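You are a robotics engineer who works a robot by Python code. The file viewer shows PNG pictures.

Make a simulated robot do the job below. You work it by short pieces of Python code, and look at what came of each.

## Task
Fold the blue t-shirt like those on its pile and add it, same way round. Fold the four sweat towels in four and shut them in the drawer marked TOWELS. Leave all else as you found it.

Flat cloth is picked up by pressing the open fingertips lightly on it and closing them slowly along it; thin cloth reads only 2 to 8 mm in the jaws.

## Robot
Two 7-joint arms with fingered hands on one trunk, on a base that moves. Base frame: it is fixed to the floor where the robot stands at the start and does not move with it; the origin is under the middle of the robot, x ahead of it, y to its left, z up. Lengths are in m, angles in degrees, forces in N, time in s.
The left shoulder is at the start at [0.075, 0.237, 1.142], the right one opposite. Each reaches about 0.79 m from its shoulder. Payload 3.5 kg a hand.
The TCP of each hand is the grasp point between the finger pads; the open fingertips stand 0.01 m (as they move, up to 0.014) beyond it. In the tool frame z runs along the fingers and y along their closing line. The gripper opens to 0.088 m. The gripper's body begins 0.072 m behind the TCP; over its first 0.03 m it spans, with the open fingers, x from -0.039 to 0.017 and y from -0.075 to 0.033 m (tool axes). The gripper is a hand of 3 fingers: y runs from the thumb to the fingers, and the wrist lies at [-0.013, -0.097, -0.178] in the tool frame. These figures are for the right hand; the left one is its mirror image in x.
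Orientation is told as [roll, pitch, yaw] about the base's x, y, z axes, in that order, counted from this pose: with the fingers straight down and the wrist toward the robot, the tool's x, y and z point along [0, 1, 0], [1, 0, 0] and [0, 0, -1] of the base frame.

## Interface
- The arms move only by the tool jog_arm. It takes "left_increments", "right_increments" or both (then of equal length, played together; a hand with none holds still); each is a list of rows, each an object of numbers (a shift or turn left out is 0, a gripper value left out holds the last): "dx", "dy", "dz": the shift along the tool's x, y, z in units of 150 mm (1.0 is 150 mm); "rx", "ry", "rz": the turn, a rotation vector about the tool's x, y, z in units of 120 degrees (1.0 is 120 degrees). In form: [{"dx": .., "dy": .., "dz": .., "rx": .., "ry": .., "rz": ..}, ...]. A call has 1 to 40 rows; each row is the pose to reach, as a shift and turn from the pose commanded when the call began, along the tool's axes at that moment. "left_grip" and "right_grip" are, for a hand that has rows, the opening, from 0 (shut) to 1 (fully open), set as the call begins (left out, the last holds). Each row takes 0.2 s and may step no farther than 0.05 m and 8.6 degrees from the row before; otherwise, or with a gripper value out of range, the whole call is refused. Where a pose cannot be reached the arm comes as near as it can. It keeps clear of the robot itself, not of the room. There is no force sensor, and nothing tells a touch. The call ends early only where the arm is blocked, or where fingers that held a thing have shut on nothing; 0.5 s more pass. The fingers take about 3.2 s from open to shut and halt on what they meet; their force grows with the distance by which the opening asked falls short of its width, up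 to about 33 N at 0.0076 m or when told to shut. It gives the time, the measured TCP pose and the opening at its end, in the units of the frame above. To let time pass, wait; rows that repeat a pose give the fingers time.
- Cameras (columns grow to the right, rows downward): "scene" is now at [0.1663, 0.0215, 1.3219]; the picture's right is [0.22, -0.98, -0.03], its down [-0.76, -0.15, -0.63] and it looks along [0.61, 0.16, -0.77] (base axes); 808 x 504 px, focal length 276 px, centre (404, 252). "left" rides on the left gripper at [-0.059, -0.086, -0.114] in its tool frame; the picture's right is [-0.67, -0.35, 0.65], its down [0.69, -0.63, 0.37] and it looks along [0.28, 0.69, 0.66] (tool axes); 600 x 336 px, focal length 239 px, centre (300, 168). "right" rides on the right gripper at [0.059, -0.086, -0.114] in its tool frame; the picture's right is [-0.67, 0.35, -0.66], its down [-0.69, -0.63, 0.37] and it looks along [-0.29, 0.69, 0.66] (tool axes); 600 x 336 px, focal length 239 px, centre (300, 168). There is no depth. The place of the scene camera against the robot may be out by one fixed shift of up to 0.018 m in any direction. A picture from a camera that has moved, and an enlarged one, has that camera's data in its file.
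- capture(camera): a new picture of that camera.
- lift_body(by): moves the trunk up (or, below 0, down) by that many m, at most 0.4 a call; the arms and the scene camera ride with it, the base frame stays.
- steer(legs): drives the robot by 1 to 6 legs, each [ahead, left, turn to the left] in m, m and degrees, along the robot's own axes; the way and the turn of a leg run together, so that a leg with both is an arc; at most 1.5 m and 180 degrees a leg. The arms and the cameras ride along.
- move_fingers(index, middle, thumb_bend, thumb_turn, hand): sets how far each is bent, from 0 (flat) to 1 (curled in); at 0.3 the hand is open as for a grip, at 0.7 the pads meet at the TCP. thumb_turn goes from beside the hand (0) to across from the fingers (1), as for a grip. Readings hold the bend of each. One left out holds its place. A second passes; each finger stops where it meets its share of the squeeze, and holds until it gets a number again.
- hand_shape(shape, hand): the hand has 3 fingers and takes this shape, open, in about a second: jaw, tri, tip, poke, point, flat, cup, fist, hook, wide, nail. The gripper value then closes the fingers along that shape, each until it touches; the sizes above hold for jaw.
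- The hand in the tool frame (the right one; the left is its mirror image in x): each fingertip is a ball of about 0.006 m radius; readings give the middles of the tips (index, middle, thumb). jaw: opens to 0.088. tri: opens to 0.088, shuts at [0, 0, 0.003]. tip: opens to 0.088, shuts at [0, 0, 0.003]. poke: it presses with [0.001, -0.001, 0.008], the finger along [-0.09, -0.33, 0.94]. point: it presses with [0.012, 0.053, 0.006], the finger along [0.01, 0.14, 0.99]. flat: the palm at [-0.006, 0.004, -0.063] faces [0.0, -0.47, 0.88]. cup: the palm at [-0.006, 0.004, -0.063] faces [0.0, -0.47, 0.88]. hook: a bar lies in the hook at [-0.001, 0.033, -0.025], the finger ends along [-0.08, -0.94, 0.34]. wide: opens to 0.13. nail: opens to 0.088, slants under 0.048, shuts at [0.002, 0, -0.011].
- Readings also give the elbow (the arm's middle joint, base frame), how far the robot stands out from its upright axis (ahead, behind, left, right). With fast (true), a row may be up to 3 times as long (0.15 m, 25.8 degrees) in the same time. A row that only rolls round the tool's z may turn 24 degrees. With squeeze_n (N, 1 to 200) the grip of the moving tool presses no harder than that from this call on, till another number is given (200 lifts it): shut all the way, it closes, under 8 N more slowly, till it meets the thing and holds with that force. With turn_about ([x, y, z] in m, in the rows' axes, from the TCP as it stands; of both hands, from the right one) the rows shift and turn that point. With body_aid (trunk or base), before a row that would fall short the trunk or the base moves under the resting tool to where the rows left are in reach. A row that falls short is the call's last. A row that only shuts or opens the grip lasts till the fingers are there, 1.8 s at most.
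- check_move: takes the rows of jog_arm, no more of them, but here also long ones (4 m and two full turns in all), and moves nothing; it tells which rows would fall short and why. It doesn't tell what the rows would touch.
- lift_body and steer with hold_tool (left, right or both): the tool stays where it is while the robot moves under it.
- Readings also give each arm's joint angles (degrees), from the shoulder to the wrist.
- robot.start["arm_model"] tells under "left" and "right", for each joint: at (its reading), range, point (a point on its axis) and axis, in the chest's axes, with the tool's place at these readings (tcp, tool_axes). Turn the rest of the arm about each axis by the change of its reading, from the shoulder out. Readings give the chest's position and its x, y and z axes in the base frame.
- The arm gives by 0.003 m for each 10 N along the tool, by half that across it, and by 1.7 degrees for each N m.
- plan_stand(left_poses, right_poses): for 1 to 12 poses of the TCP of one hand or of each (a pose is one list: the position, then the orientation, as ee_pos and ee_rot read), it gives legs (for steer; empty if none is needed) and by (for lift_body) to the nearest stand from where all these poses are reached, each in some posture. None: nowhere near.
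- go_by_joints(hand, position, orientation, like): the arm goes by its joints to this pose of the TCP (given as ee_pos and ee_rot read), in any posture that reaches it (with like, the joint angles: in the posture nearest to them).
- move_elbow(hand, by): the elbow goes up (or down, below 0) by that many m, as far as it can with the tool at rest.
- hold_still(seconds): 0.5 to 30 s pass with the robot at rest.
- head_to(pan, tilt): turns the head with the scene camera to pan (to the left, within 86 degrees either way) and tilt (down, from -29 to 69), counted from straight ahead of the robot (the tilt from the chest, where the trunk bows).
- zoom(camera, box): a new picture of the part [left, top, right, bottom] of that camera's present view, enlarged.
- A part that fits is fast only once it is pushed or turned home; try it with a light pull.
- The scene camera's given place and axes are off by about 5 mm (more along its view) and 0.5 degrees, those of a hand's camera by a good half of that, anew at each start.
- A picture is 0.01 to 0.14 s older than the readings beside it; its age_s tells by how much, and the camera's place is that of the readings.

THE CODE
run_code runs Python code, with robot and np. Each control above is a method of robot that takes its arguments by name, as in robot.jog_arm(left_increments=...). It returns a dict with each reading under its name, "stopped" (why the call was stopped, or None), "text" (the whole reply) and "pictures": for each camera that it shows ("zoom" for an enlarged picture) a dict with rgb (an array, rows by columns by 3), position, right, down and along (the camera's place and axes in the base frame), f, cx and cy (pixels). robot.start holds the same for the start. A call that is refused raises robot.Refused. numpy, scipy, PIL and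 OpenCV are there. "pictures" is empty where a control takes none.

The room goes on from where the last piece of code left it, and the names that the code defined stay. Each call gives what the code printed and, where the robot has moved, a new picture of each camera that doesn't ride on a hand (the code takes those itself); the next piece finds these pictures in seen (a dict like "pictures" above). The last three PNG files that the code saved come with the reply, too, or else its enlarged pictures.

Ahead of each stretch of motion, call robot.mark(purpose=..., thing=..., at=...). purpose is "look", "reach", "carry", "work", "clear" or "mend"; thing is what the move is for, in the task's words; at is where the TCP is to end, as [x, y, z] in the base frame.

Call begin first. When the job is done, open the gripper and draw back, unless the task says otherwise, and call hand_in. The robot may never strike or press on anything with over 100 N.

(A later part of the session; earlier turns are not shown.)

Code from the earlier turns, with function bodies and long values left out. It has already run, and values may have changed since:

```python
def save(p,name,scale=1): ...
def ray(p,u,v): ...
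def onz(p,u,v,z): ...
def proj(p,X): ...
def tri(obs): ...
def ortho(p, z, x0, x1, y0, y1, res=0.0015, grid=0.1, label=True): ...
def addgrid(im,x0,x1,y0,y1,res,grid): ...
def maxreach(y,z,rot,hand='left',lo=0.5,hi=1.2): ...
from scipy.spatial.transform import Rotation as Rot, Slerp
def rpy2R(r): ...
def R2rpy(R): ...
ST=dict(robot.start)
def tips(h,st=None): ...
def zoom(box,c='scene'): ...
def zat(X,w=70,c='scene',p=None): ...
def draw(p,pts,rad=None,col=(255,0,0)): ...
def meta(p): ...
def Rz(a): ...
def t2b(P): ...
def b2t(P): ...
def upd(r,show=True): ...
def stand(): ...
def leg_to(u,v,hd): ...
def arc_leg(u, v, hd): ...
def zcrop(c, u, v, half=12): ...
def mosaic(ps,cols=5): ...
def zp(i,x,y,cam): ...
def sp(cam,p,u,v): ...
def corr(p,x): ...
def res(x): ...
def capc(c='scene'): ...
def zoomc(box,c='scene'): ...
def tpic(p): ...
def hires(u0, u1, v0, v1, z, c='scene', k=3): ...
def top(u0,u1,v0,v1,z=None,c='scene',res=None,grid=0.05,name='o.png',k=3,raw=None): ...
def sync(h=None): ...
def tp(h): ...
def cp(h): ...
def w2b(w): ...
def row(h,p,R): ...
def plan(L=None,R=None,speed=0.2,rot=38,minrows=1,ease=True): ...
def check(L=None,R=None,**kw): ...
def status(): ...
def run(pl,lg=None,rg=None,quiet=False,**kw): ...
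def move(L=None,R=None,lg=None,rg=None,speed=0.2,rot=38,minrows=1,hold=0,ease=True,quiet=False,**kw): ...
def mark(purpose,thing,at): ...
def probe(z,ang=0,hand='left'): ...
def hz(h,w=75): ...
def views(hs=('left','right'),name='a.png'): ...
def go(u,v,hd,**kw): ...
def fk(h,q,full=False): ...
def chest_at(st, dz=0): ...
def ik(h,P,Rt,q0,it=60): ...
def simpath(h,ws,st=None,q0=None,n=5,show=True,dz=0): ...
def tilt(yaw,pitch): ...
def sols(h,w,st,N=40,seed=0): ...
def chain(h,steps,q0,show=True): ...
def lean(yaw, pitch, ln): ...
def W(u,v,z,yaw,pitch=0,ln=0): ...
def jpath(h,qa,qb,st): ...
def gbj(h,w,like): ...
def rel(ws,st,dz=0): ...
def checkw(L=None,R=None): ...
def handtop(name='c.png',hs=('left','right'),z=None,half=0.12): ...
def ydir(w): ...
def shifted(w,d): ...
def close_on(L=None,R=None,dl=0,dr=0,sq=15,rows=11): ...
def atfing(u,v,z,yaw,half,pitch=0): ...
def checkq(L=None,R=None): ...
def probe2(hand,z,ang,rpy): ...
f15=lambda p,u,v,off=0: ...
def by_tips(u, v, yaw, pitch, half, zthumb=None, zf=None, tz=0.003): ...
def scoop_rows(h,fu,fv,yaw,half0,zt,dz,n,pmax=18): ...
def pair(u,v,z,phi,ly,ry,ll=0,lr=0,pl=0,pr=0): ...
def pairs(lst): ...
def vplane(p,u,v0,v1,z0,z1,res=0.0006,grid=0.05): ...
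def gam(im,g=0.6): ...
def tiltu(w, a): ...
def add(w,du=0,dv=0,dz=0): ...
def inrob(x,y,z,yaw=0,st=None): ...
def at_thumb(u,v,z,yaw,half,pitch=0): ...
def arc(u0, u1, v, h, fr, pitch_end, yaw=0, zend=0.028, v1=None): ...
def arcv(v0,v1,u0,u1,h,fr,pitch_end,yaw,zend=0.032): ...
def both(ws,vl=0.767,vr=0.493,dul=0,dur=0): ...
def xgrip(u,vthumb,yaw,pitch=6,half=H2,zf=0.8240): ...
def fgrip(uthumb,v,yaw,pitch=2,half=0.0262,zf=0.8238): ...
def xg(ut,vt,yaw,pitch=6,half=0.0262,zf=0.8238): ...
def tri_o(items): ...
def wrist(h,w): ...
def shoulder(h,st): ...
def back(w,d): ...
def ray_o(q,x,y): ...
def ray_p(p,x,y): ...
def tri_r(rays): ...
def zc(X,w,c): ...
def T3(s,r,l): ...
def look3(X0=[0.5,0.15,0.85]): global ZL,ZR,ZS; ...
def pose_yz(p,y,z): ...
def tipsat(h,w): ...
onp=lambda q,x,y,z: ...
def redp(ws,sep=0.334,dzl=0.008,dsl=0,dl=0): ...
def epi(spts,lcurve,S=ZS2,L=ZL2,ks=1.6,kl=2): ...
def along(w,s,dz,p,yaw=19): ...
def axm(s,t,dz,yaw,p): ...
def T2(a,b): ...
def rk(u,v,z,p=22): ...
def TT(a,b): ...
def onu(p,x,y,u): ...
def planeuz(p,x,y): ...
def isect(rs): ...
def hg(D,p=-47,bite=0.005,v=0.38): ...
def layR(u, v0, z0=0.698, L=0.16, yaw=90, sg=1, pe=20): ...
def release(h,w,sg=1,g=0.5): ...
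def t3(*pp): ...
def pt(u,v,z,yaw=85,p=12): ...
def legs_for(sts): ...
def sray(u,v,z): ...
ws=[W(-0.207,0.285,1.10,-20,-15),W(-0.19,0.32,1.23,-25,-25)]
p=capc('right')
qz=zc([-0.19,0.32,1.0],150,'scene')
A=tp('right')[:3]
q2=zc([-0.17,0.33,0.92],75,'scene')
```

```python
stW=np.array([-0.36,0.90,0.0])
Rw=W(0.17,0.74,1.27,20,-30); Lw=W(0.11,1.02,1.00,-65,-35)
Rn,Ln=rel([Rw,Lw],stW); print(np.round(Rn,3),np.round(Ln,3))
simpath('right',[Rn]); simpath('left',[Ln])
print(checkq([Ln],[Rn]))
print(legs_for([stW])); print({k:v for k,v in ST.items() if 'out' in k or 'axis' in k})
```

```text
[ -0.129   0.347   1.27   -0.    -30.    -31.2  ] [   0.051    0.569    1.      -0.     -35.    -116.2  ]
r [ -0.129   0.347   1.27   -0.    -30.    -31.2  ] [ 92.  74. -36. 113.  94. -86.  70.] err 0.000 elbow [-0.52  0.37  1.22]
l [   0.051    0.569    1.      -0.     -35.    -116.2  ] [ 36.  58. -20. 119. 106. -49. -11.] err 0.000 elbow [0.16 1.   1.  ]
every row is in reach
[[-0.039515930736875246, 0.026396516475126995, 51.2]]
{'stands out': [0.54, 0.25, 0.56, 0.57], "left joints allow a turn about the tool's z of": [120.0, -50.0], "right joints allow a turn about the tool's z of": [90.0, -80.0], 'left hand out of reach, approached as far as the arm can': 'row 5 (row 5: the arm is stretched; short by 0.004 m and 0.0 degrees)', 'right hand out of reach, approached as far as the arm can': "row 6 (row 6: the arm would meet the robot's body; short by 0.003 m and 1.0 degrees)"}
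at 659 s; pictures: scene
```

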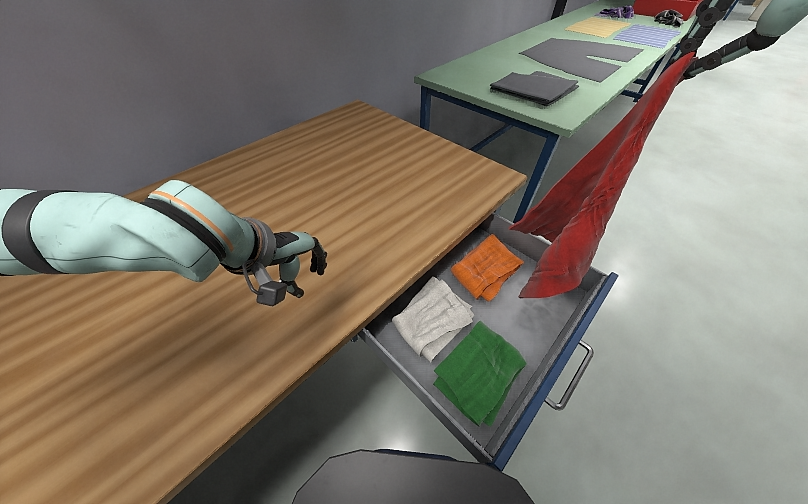

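```python
mark('carry','red sweat towel',Rw)
move(L=[Ln],R=[Rn],lg=0.55,speed=0.15)
r=upd(robot.steer(legs=legs_for([stW]))); sync(); status(); print(r['stopped'])
pl_=capc('left'); save(pl_,'c.png',2)
qs=zc([0.17,0.74,1.0],150,'scene'); save(qs['rgb'],'a.png')
```

```text
left at [   0.0523    0.5701    1.0003    0.2     -34.8    -116.    ] err mm [0.9 0.7 0.3] w 0.0465 elbow [0.192 1.011 1.125] [58.2, 79.4, -54.3, 121.6, 125.0, -17.9, -34.3]
right at [ -0.1308   0.3502   1.2704   0.1    -30.3    -31.    ] err mm [-1.6  3.   0.4] w 0.0 elbow [-0.523  0.367  1.224] [92.6, 74.6, -35.7, 114.5, 94.6, -85.8, 71.1]
t 661.1 stand [ -0.3366   0.8605 -51.2   ] chest [-0.3236  0.8486  1.1379] [-0.216, 0.238]
left at [  0.1118   1.023    0.9998   0.2    -34.8    -64.5   ] err mm [0. 0. 0.] w 0.0465 elbow [-0.146  1.408  1.125] [58.3, 79.3, -54.5, 121.5, 124.8, -17.8, -34.1]
right at [  0.1696   0.7436   1.2709   0.1    -30.3     20.5   ] err mm [0. 0. 0.] w 0.0 elbow [-0.088  0.447  1.225] [92.7, 74.5, -35.8, 114.5, 94.6, -85.8, 71.2]
t 664.6 stand [-0.3599  0.9042  0.8   ] chest [-0.3406  0.9031  1.1379] [-0.215, 0.239]
None
at 667 s; pictures: scene, c.png, a.png
```

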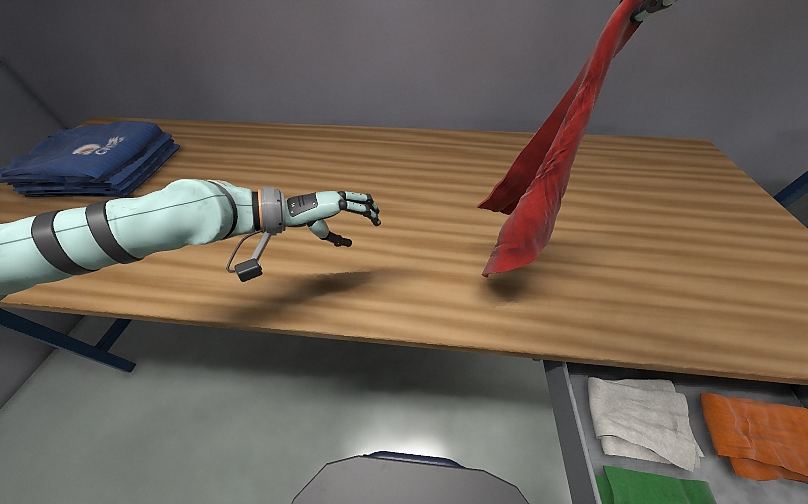

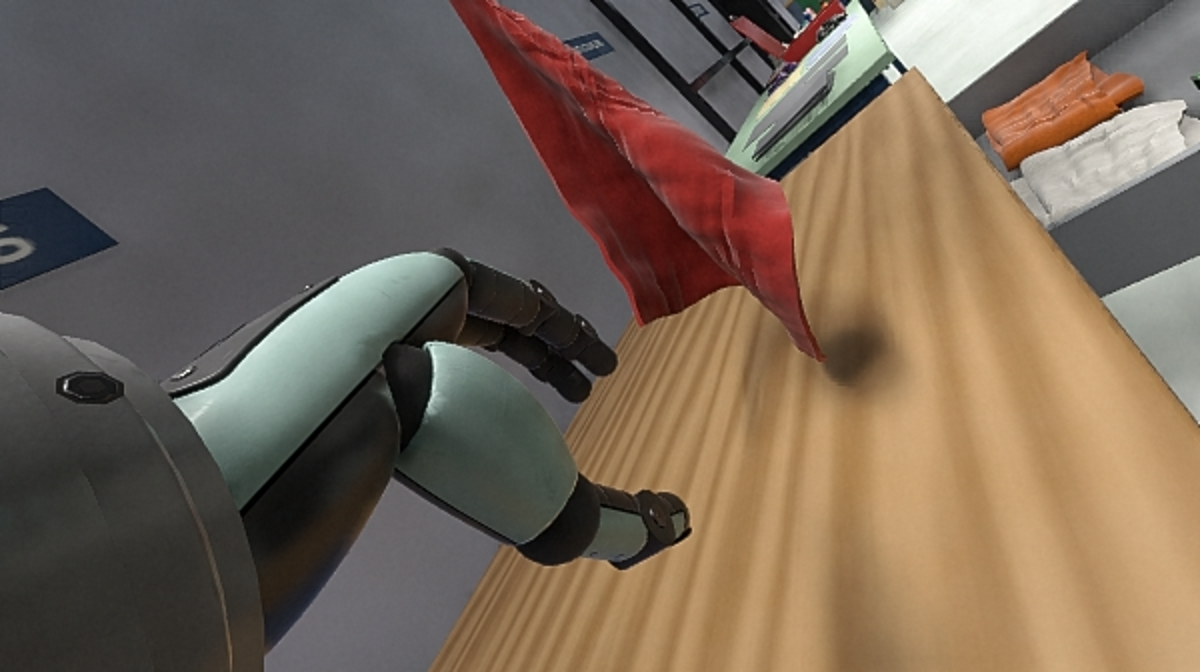

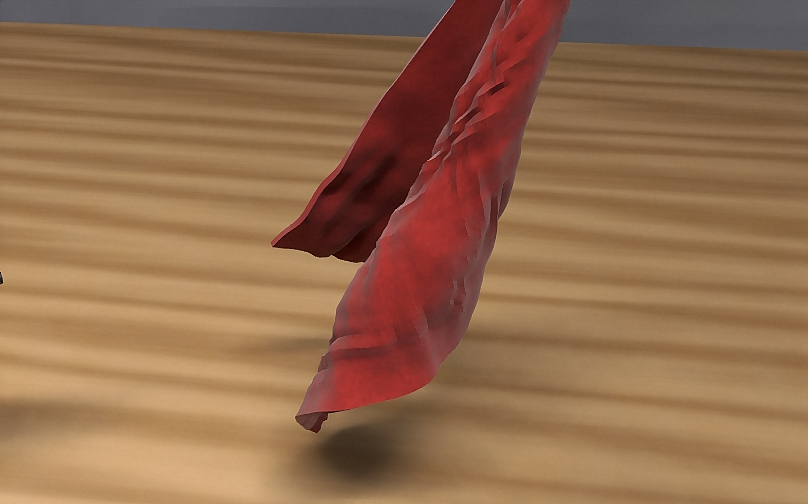

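```python
pL=tpic(capc('left')); qs=zc([0.17,0.74,1.0],150,'scene')
A=tp('right')[:3]
for nm,a,b in [('D',(638,325),(271,245)),('low',(822,362),(318,432)),('low2',(812,356),(296,417)),('bulge',(785,187),(435,378)),('Dedge up',(565,205),(350,150)),('Dbottom',(740,287),(362,262))]:
    X,e=tri_r([ray_p(pL,a[0]/2,a[1]/2),ray_p(qs,*b)]); print(nm,X,e,round(np.linalg.norm(X-A),3))
z1=zc([0.25,0.80,0.96],70,'left'); z2=zc([0.25,0.80,0.96],50,'scene')
save(gam(z1['rgb']),'c.png',2); save(gam(z2['rgb']),'a.png',1.3)
save(capc('right'),'b.png',2)
```

```text
D [0.2254 0.8207 0.97  ] [0.008, 0.008] 0.316
low [0.1696 0.7566 0.8255] [0.0083, 0.0083] 0.446
low2 [0.1626 0.7799 0.8496] [0.006, 0.006] 0.423
bulge [0.109  0.7273 0.9639] [0.0011, 0.0011] 0.313
Dedge up [0.2002 0.7998 1.072 ] [0.0115, 0.0115] 0.209
Dbottom [0.1996 0.7511 0.9421] [0.0227, 0.0227] 0.33
at 672 s; pictures: c.png, a.png, b.png
```

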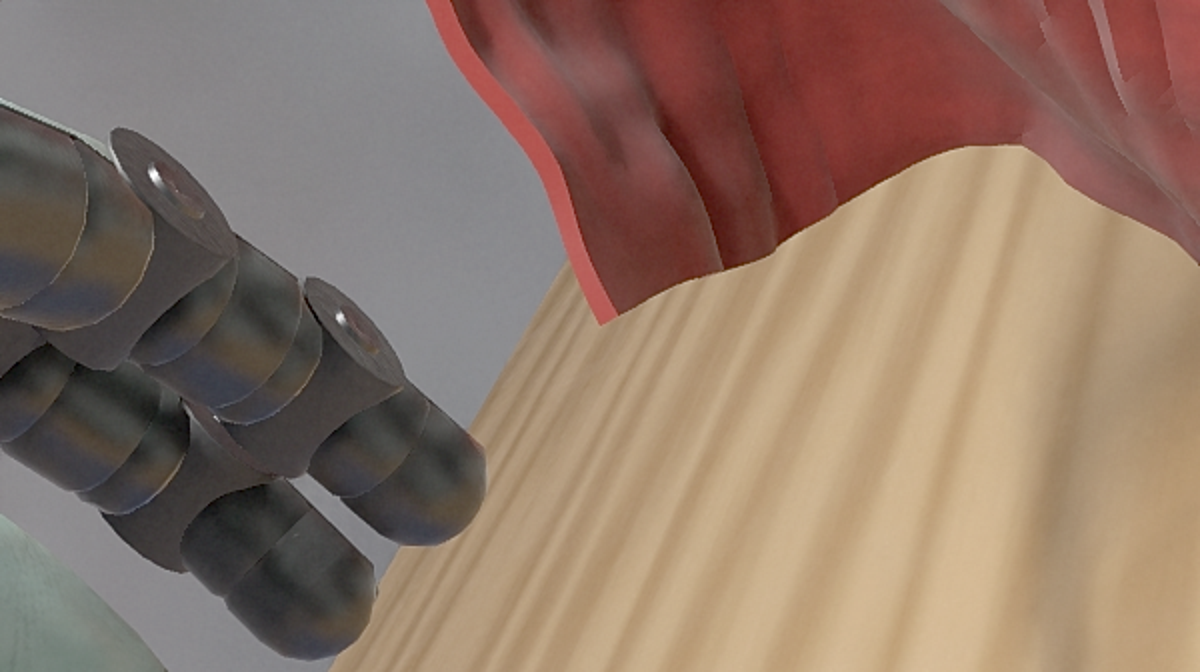

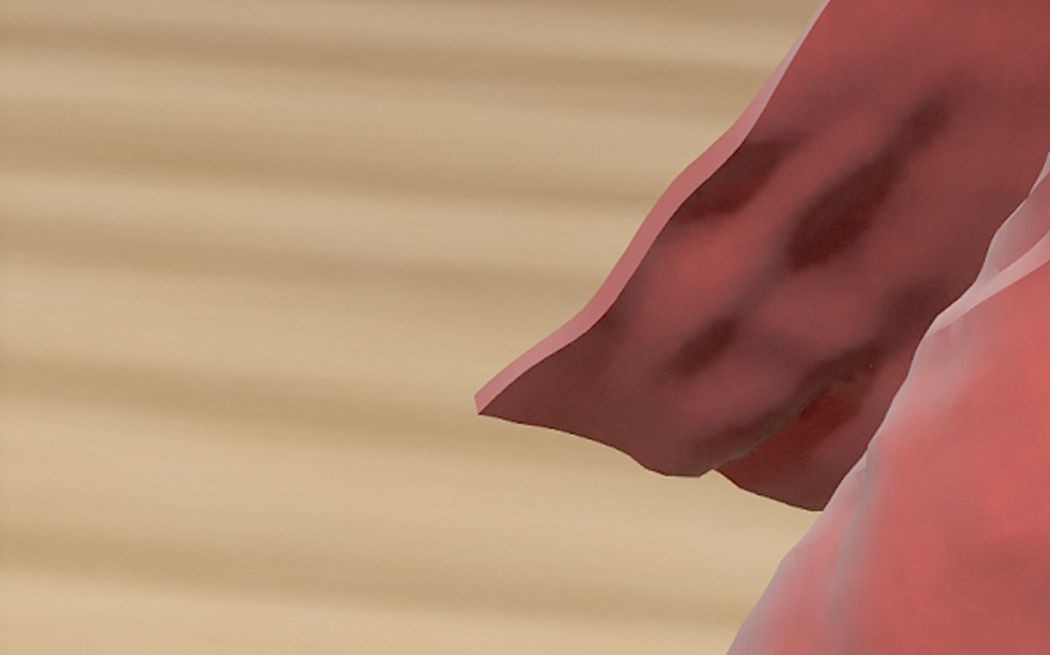

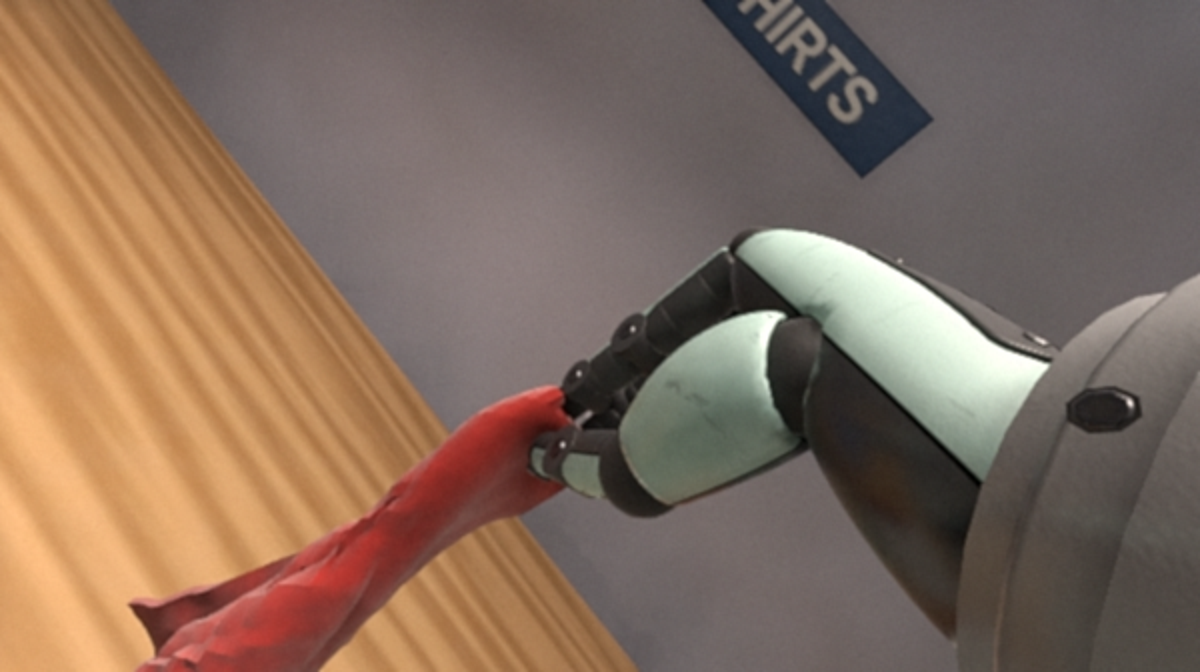

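```python
pL=tpic(capc('left')); pR=tpic(capc('right')); qs=zc([0.25,0.80,0.96],50,'scene')
save(pL,'c.png',2); save(pR,'b.png',2); save(gam(qs['rgb']),'a.png')
for ln in (55,-55):
    w=W(0.215,0.80,0.985,-15,0,ln); print(ln,rpy2R(w[3:6]).round(2).T)
```

```text
55 [[ 0.15  0.97  0.21]
 [ 0.55 -0.26  0.79]
 [ 0.82 -0.   -0.57]]
-55 [[ 0.15  0.97 -0.21]
 [ 0.55 -0.26 -0.79]
 [-0.82  0.   -0.57]]
at 672 s; pictures: c.png, b.png, a.png
```

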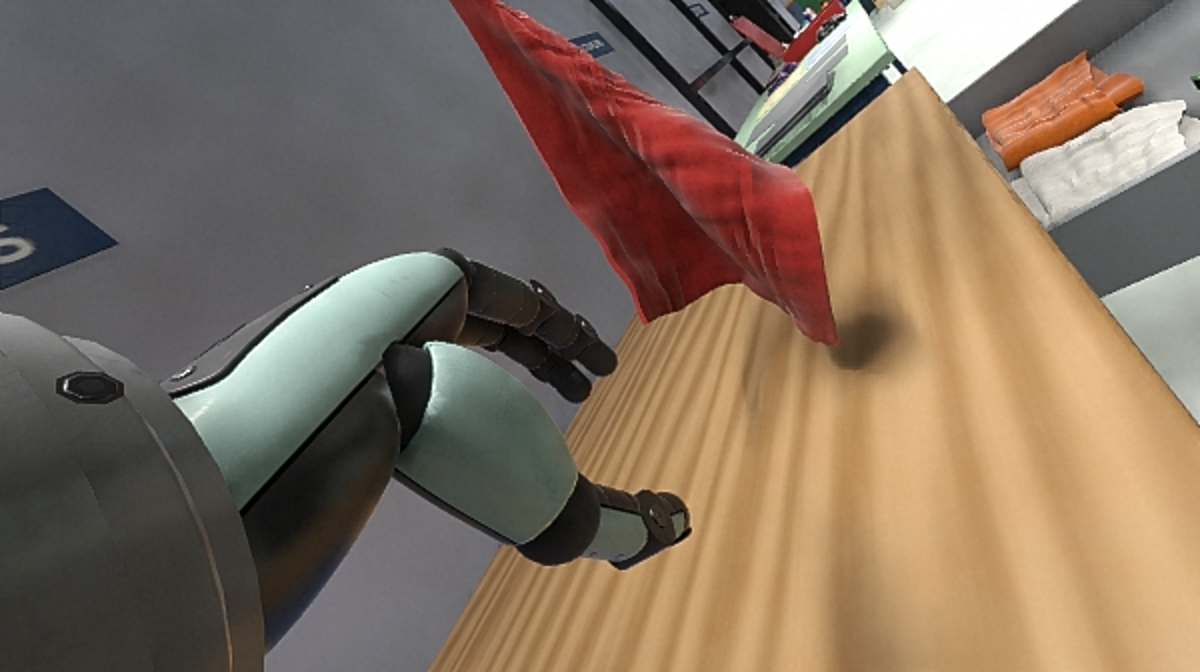

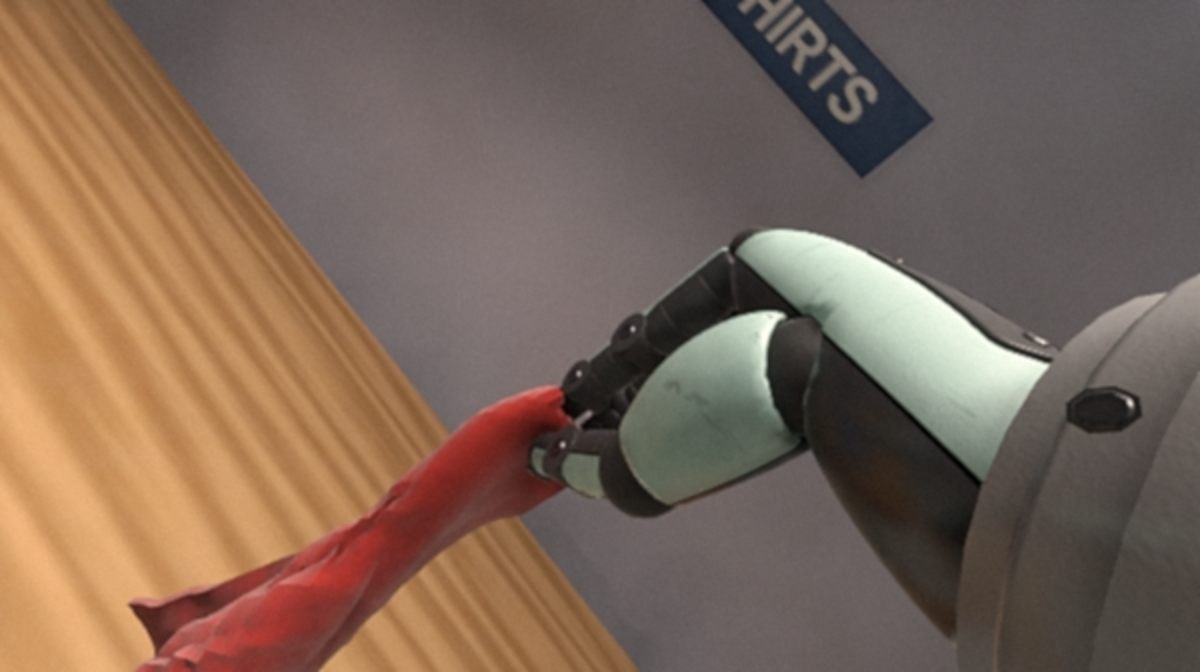

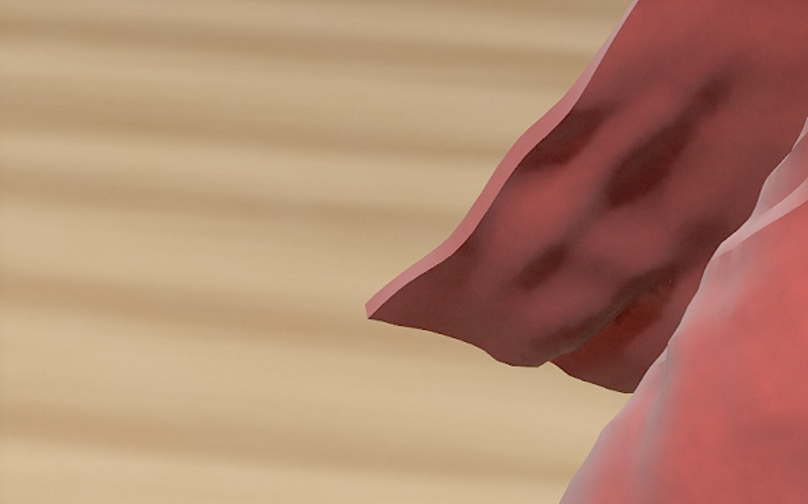

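```python
D,e=tri_r([ray_p(pL,642/2,323/2),ray_p(pR,130/2,604/2),ray_p(qs,368,312)]); print(D,e,np.linalg.norm(D-A))
print(tri_r([ray_p(pL,642/2,323/2),ray_p(pR,130/2,604/2)]))
# curve matching: points of the lower and upper edges seen by the left camera against the scene outline
def match(pa,pts,qb,curve):
    curve=np.array(curve,float); cc=np.concatenate([np.linspace(curve[i],curve[i+1],20) for i in range(len(curve)-1)])
    for x,y in pts:
        ra=ray_p(pa,x/2,y/2); best=min((tri_r([ra,ray_p(qb,*c)]) for c in cc),key=lambda t:t[1][0]); print((x,y),best)
match(pL,[(660,317),(680,311),(700,296),(720,286),(742,283)],qs,[(368,318),(430,330),(490,355),(520,366),(550,362),(590,383),(632,393)])
match(pL,[(630,292),(607,262),(590,235),(565,205)],qs,[(366,306),(410,272),(455,240),(490,180),(530,130),(575,90),(635,0)])
def WL(P,yaw,side,pitch=0):
    # hand yawed, fingers leaned toward -x of the tool (to the right) by side degrees
    R=rpy2R([0,pitch,yaw])@Rot.from_rotvec([0,-np.radians(side),0]).as_matrix()
    return list(P)+list(R2rpy(R))
print(rpy2R(WL(D,-15,55)[3:6]).round(2).T)
```

```text
[0.2235 0.822  0.9728] [0.0037, 0.0033, 0.0009] 0.3129135920614924
(array([0.2235, 0.8227, 0.9728]), [0.0035, 0.0035])
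(660, 317) (array([0.2273, 0.8   , 0.9629]), [0.0, 0.0])
(680, 311) (array([0.234 , 0.7628, 0.9459]), [0.0, 0.0])
(700, 296) (array([0.2199, 0.7532, 0.9469]), [0.0066, 0.0066])
(720, 286) (array([0.2043, 0.7559, 0.9496]), [0.0152, 0.0152])
(742, 283) (array([0.1935, 0.7576, 0.9472]), [0.0242, 0.0242])
(630, 292) (array([0.2257, 0.805 , 0.9963]), [0.0, 0.0])
(607, 262) (array([0.226 , 0.7955, 1.0259]), [0.0, 0.0])
(590, 235) (array([0.2239, 0.7867, 1.0507]), [0.0001, 0.0001])
(565, 205) (array([0.2085, 0.7939, 1.0758]), [0.0068, 0.0068])
[[ 0.15  0.55 -0.82]
 [ 0.97 -0.26  0.  ]
 [-0.21 -0.79 -0.57]]
at 672 s; pictures: none, as the robot has not moved
```

```python
gD=WL([0.226,0.797,0.981],-8,52)
pre=back(gD,0.065); mid=WL([0.18,0.94,1.025],-30,45,-10)
simpath('left',[mid,pre,gD]); print(checkq([mid,pre,gD],None))
```

```text
l [  0.18    0.94    1.025 -45.    -10.    -30.   ] [ 88.  61. -79.  97. 138. -27.  15.] err 0.000 elbow [-0.05  1.32  1.17]
l [  0.233   0.848   1.021 -52.      0.     -8.   ] [ 117.   41. -116.   88.  134.    2.   48.] err 0.000 elbow [-0.01  1.2   1.26]
l [  0.226   0.797   0.981 -52.      0.     -8.   ] [ 118.   29. -122.   83.  137.   11.   48.] err 0.000 elbow [0.   1.14 1.25]
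every row is in reach
at 672 s; pictures: scene
```

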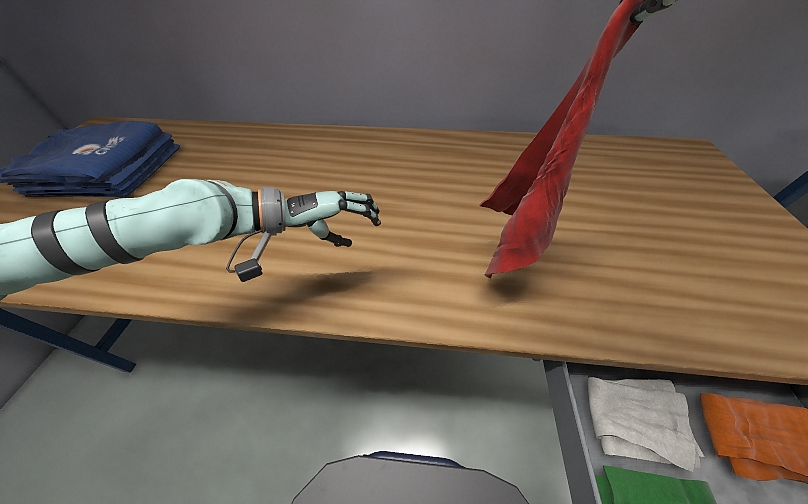

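```python
print([j['range'] for j in robot.start['arm_model']['left']['joints']] if 'joints' in robot.start['arm_model']['left'] else robot.start['arm_model']['left'].keys())
after=[WL([0.17,0.96,1.06],-12,25),W(0.10,1.06,1.09,-10,0),W(0.36,1.06,0.87,-5,-15),W(0.25,1.06,0.92,-5,0),W(0.12,1.06,0.85,-5,15)]
for yaw,side,pit in [(-20,35,0),(-25,40,-10),(-15,25,0)]:
    g=WL([0.226,0.797,0.981],yaw,side,pit); print(yaw,side,pit)
    simpath('left',[WL([0.18,0.94,1.025],-40,30,-15),back(g,0.065),g]+after)
```

```text
dict_keys(['at', 'range', 'point', 'axis', 'slides', 'tcp', 'tool_axes'])
-20 35 0
l [  0.18    0.94    1.025 -30.    -15.    -40.   ] [ 92.  61. -80.  98. 129. -30.  12.] err 0.000 elbow [-0.04  1.32  1.18]
l [  0.239   0.832   1.034 -35.      0.    -20.   ] [ 113.   37. -100.   76.  126.  -29.   50.] err 0.000 elbow [0.   1.18 1.24]
l [  0.226   0.797   0.981 -35.      0.    -20.   ] [ 112.   30. -107.   75.  120.  -19.   56.] err 0.000 elbow [0.01 1.15 1.23]
l [  0.17   0.96   1.06 -25.     0.   -12.  ] [ 141.   54. -133.  108.  111.  -16.   71.] err 0.000 elbow [-0.08  1.24  1.36]
l [  0.1    1.06   1.09   0.     0.   -10.  ] [ 163.   62. -144.  125.  103.  -39.   82.] err 0.000 elbow [-0.17  1.27  1.41]
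l [  0.36   1.06   0.87  -0.   -15.    -5.  ] [ 105.   34. -130.   65.   50.  -23.  110.] err 0.000 elbow [0.01 1.18 1.19]
l [ 0.25  1.06  0.92  0.    0.   -5.  ] [ 128.   39. -144.   92.   79.  -22.   97.] err 0.000 elbow [-0.02  1.18  1.3 ]
l [ 0.12  1.06  0.85  0.   15.   -5.  ] [ 126.   41. -144.  111.   74.  -28.  109.] err 0.000 elbow [-0.02  1.19  1.29]
-25 40 -10
l [  0.18    0.94    1.025 -30.    -15.    -40.   ] [ 92.  61. -80.  98. 129. -30.  12.] err 0.000 elbow [-0.04  1.32  1.18]
l [  0.236   0.839   1.03  -40.    -10.    -25.   ] [103.  42. -93.  80. 124. -19.  34.] err 0.000 elbow [0.   1.22 1.2 ]
l [  0.226   0.797   0.981 -40.    -10.    -25.   ] [ 104.   34. -101.   78.  119.   -9.   38.] err 0.000 elbow [0.01 1.18 1.19]
l [  0.17   0.96   1.06 -25.     0.   -12.  ] [ 146.   50. -140.  108.  126.   -9.   56.] err 0.000 elbow [-0.09  1.22  1.38]
l [  0.1    1.06   1.09   0.     0.   -10.  ] [ 163.   62. -144.  125.  103.  -39.   82.] err 0.000 elbow [-0.17  1.27  1.41]
l [  0.36   1.06   0.87  -0.   -15.    -5.  ] [ 105.   34. -130.   65.   50.  -23.  110.] err 0.000 elbow [0.01 1.18 1.19]
l [ 0.25  1.06  0.92  0.    0.   -5.  ] [ 128.   39. -144.   92.   79.  -22.   97.] err 0.000 elbow [-0.02  1.18  1.3 ]
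l [ 0.12  1.06  0.85  0.   15.   -5.  ] [ 126.   41. -144.  111.   74.  -28.  109.] err 0.000 elbow [-0.02  1.19  1.29]
-15 25 0
l [  0.18    0.94    1.025 -30.    -15.    -40.   ] [ 92.  61. -80.  98. 129. -30.  12.] err 0.000 elbow [-0.04  1.32  1.18]
l [  0.233   0.824   1.04  -25.      0.    -15.   ] [ 124.   32. -112.   78.  118.  -30.   69.] err 0.000 elbow [-0.01  1.14  1.29]
l [  0.226   0.797   0.981 -25.      0.    -15.   ] [ 123.   24. -119.   76.  109.  -20.   78.] err 0.000 elbow [-0.01  1.1   1.27]
l [  0.17   0.96   1.06 -25.     0.   -12.  ] [ 138.   56. -128.  108.  106.  -20.   75.] err 0.000 elbow [-0.08  1.25  1.35]
l [  0.1    1.06   1.09   0.     0.   -10.  ] [ 162.   63. -143.  125.  103.  -41.   82.] err 0.000 elbow [-0.17  1.27  1.41]
l [  0.36   1.06   0.87  -0.   -15.    -5.  ] [ 105.   34. -129.   65.   50.  -23.  109.] err 0.000 elbow [0.01 1.19 1.19]
l [ 0.25  1.06  0.92  0.    0.   -5.  ] [ 127.   40. -143.   92.   79.  -23.   96.] err 0.000 elbow [-0.02  1.19  1.3 ]
l [ 0.12  1.06  0.85  0.   15.   -5.  ] [ 125.   41. -143.  111.   74.  -29.  108.] err 0.000 elbow [-0.02  1.2   1.29]
at 672 s; pictures: none, as the robot has not moved
```

```python
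gD=WL([0.226,0.797,0.981],-18,40,-5)
pre=add(gD,0.003,0.058,0.028)
mark('reach','red sweat towel',gD)
move(L=[WL([0.18,0.94,1.015],-40,25,-18),pre],lg=0.6,speed=0.18)
print(b2t(tips('left')).round(4))
pL=tpic(capc('left')); pR=tpic(capc('right')); qs=zc([0.225,0.82,0.98],50,'scene')
save(pL,'c.png',2); save(pR,'b.png',2); save(gam(qs['rgb']),'a.png')
```

```text
left at [  0.2286   0.8543   1.0087 -40.      -5.     -18.    ] err mm [-0.4 -0.7 -0.3] w 0.0518 elbow [-0.006  1.21   1.247] [113.3, 43.1, -109.3, 87.3, 112.4, -8.6, 56.2]
right at [  0.1697   0.7425   1.2708   0.2    -30.3     20.4   ] err mm [ 0.1 -1.1 -0.1] w 0.0 elbow [-0.089  0.447  1.225] [92.5, 74.6, -35.7, 114.7, 94.5, -85.7, 71.3]
t 674.9 stand [-0.3599  0.9042  0.8   ] chest [-0.3402  0.902   1.1391] [-0.215, 0.239]
[[0.2567 0.8387 1.0116]
 [0.2622 0.8495 1.0028]
 [0.1966 0.8632 1.0047]]
at 676 s; pictures: scene, c.png, b.png, a.png
```

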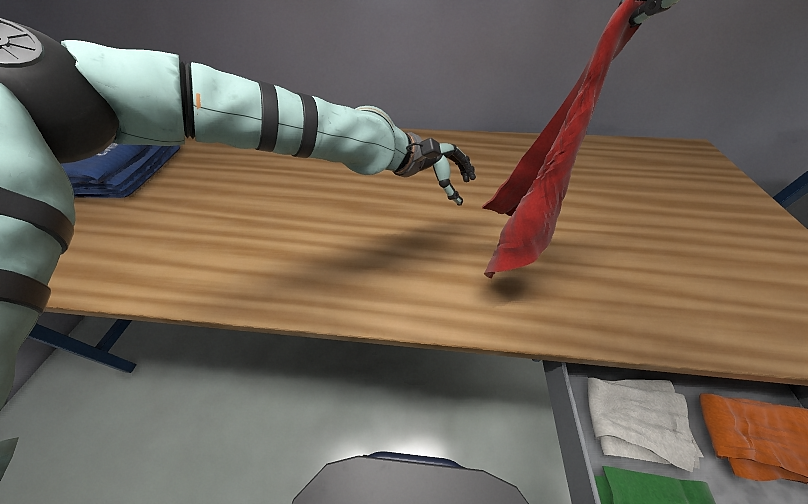

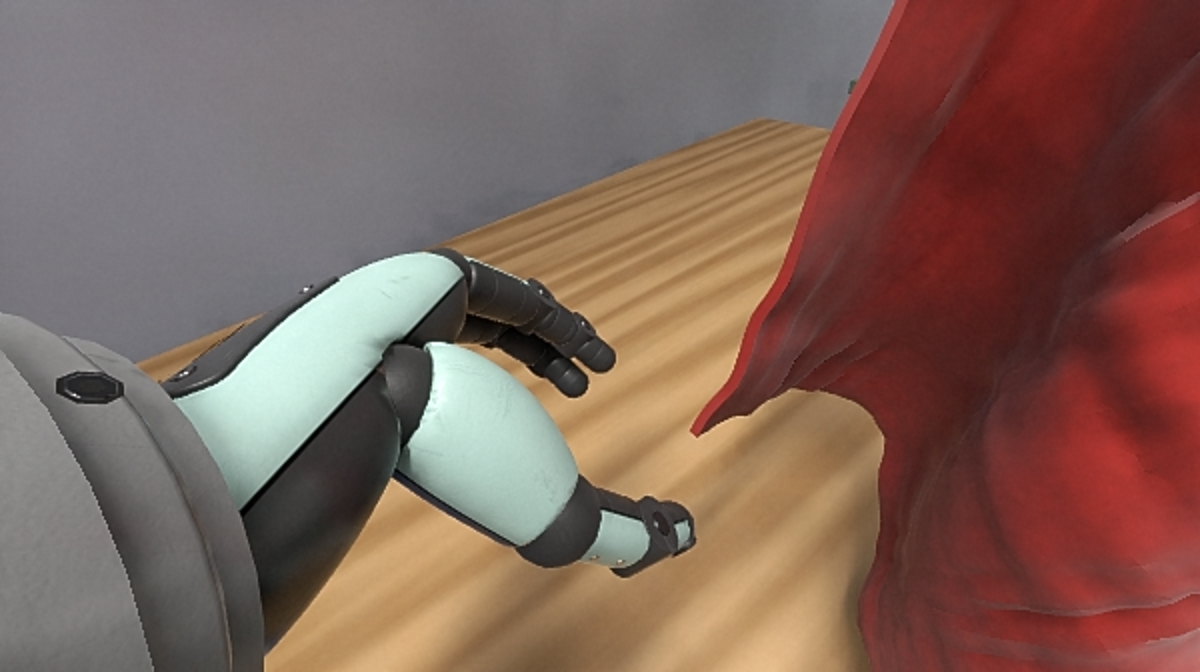

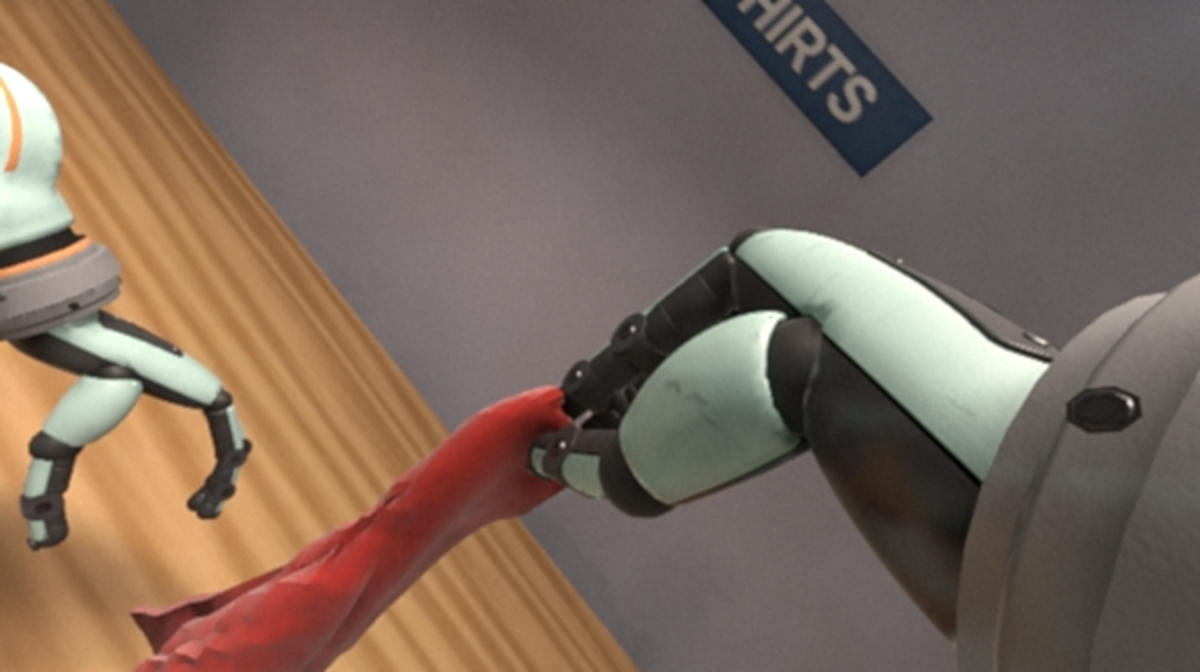

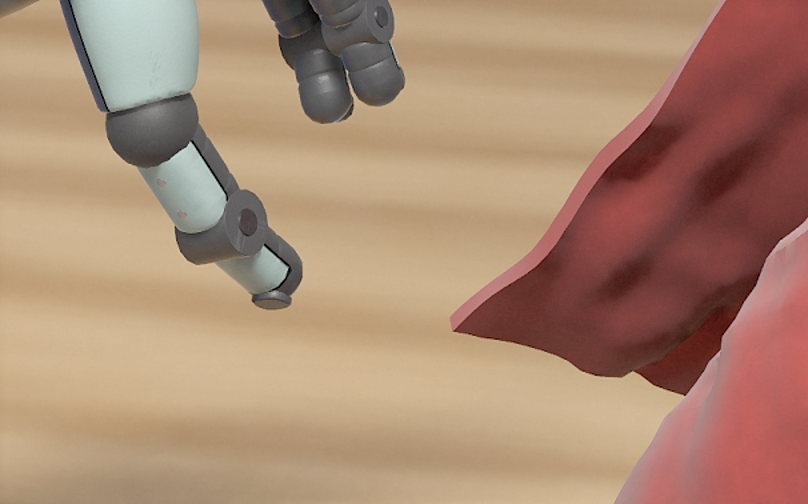

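```python
D,e=tri_r([ray_p(pL,695/2,434/2),ray_p(pR,132/2,612/2),ray_p(qs,452,324)]); print(D,e)
print(tri_r([ray_p(pL,695/2,434/2),ray_p(pR,132/2,612/2)]), tri_r([ray_p(pL,695/2,434/2),ray_p(qs,452,324)]))
T_=b2t(tips('left'))
for X in T_: print(np.round(proj(qs,X)),np.round(proj(pR,X))*2,np.round(proj(pL,X))*2)
```

```text
[0.2258 0.8151 0.9698] [0.0061, 0.0049, 0.0016]
(array([0.2253, 0.8158, 0.972 ]), [0.0054, 0.0054]) (array([0.2354, 0.8105, 0.9618]), [0.0023, 0.0023])
[374.  87.] [212. 510.] [600. 360.]
[320. 102.] [204. 502.] [572. 384.]
[269. 274.] [ 60. 534.] [668. 528.]
at 676 s; pictures: none, as the robot has not moved
```

```python
gD=WL([0.230,0.790,0.977],-18,40,-5)
move(L=[gD],speed=0.08)
print(b2t(tips('left')).round(4))
pL=tpic(capc('left')); pR=tpic(capc('right')); qs=zc([0.225,0.80,0.98],50,'scene')
save(pL,'c.png',2); save(pR,'b.png',2); save(gam(qs['rgb']),'a.png')
```

```text
left at [  0.2299   0.7885   0.9766 -40.      -5.     -18.    ] err mm [-0.1 -1.5 -0.4] w 0.0518 elbow [0.004 1.131 1.246] [117.3, 28.0, -119.1, 78.4, 111.7, 0.5, 63.0]
right at [  0.1698   0.7421   1.2707   0.2    -30.3     20.4   ] err mm [ 0.2 -1.5 -0.2] w 0.0 elbow [-0.089  0.447  1.225] [92.5, 74.6, -35.8, 114.7, 94.4, -85.7, 71.3]
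t 678.1 stand [-0.3599  0.9042  0.8   ] chest [-0.3401  0.9016  1.1391] [-0.215, 0.239]
[[0.258  0.7729 0.9795]
 [0.2635 0.7837 0.9707]
 [0.1979 0.7974 0.9726]]
at 678 s; pictures: scene, c.png, b.png, a.png
```

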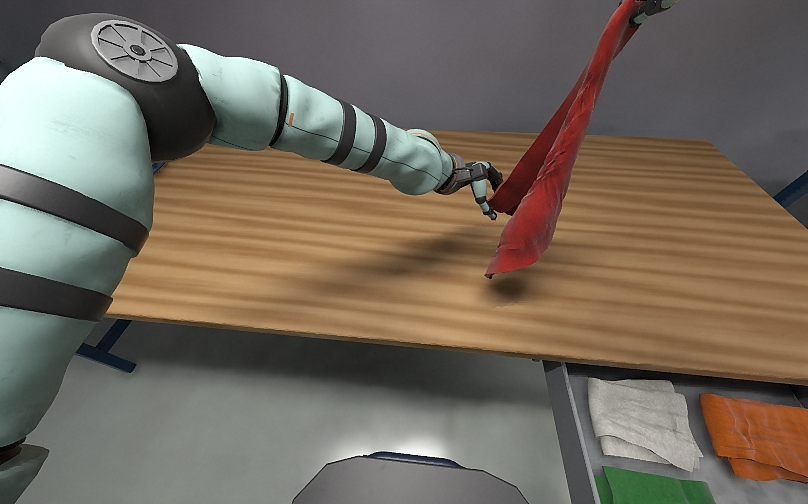

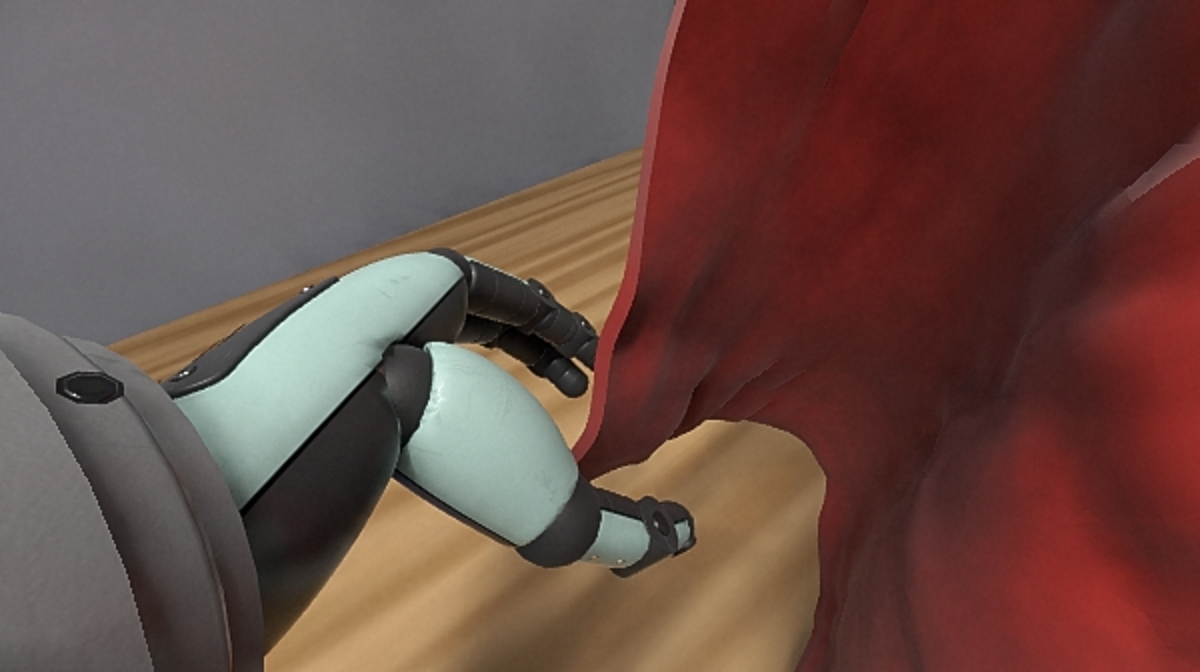

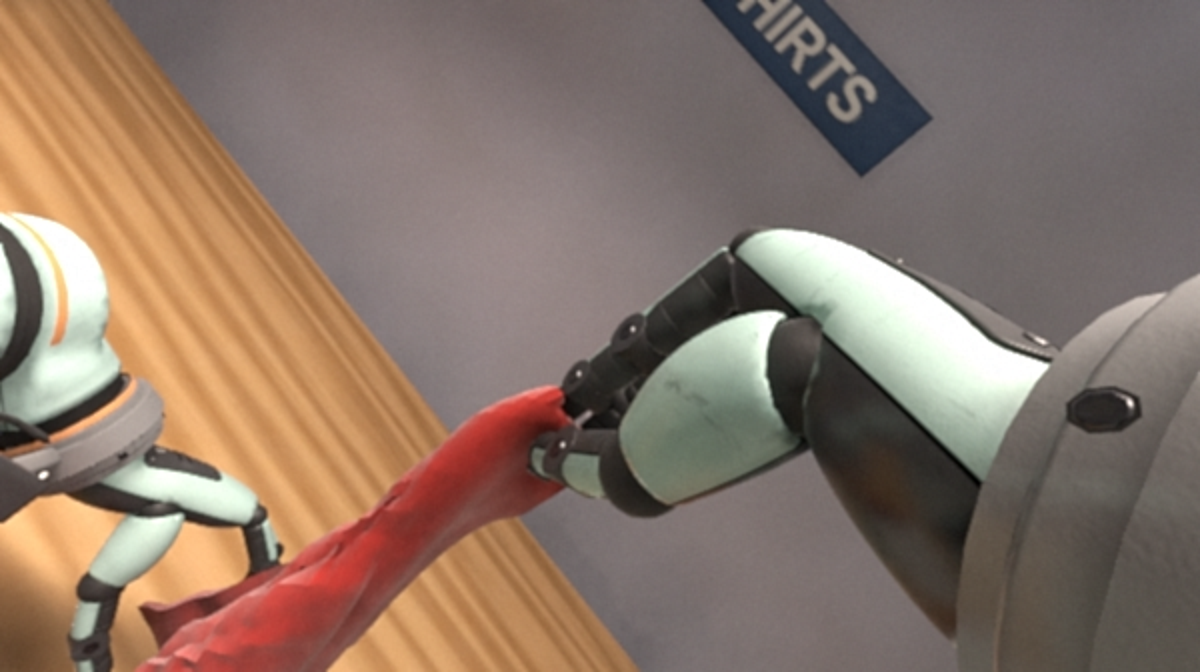

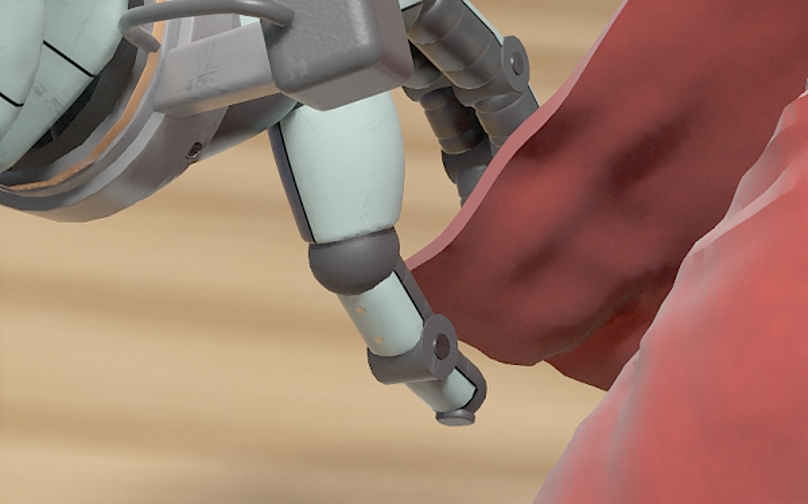

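```python
gD=add(gD,0,-0.003,0.0)
move(L=[gD],lg=0,minrows=11,ease=False,squeeze_n=20)
T_=b2t(tips('left')); print(T_.round(4),np.linalg.norm(T_[0]-T_[2]),np.linalg.norm(T_[1]-T_[2]))
pL=tpic(capc('left')); qs=zc([0.225,0.80,0.98],50,'scene')
save(pL,'c.png',2); save(gam(qs['rgb']),'a.png')
```

```text
left at [  0.2296   0.7863   0.9766 -40.      -5.     -18.    ] err mm [-0.4 -0.7 -0.4] w 0.0 elbow [0.004 1.129 1.246] [117.5, 27.5, -119.5, 78.2, 111.8, 0.7, 63.2]
right at [  0.1698   0.7421   1.2706   0.2    -30.3     20.4   ] err mm [ 0.2 -1.5 -0.3] w 0.0 elbow [-0.089  0.447  1.225] [92.5, 74.6, -35.8, 114.7, 94.4, -85.7, 71.3]
t 683.3 stand [-0.3599  0.9042  0.8   ] chest [-0.3401  0.9016  1.1391] [-0.215, 0.239]
[[0.2296 0.7803 0.9778]
 [0.2305 0.7908 0.9678]
 [0.2213 0.7856 0.9741]] 0.010487134975769058 0.012323960402403104
at 684 s; pictures: scene, c.png, a.png
```

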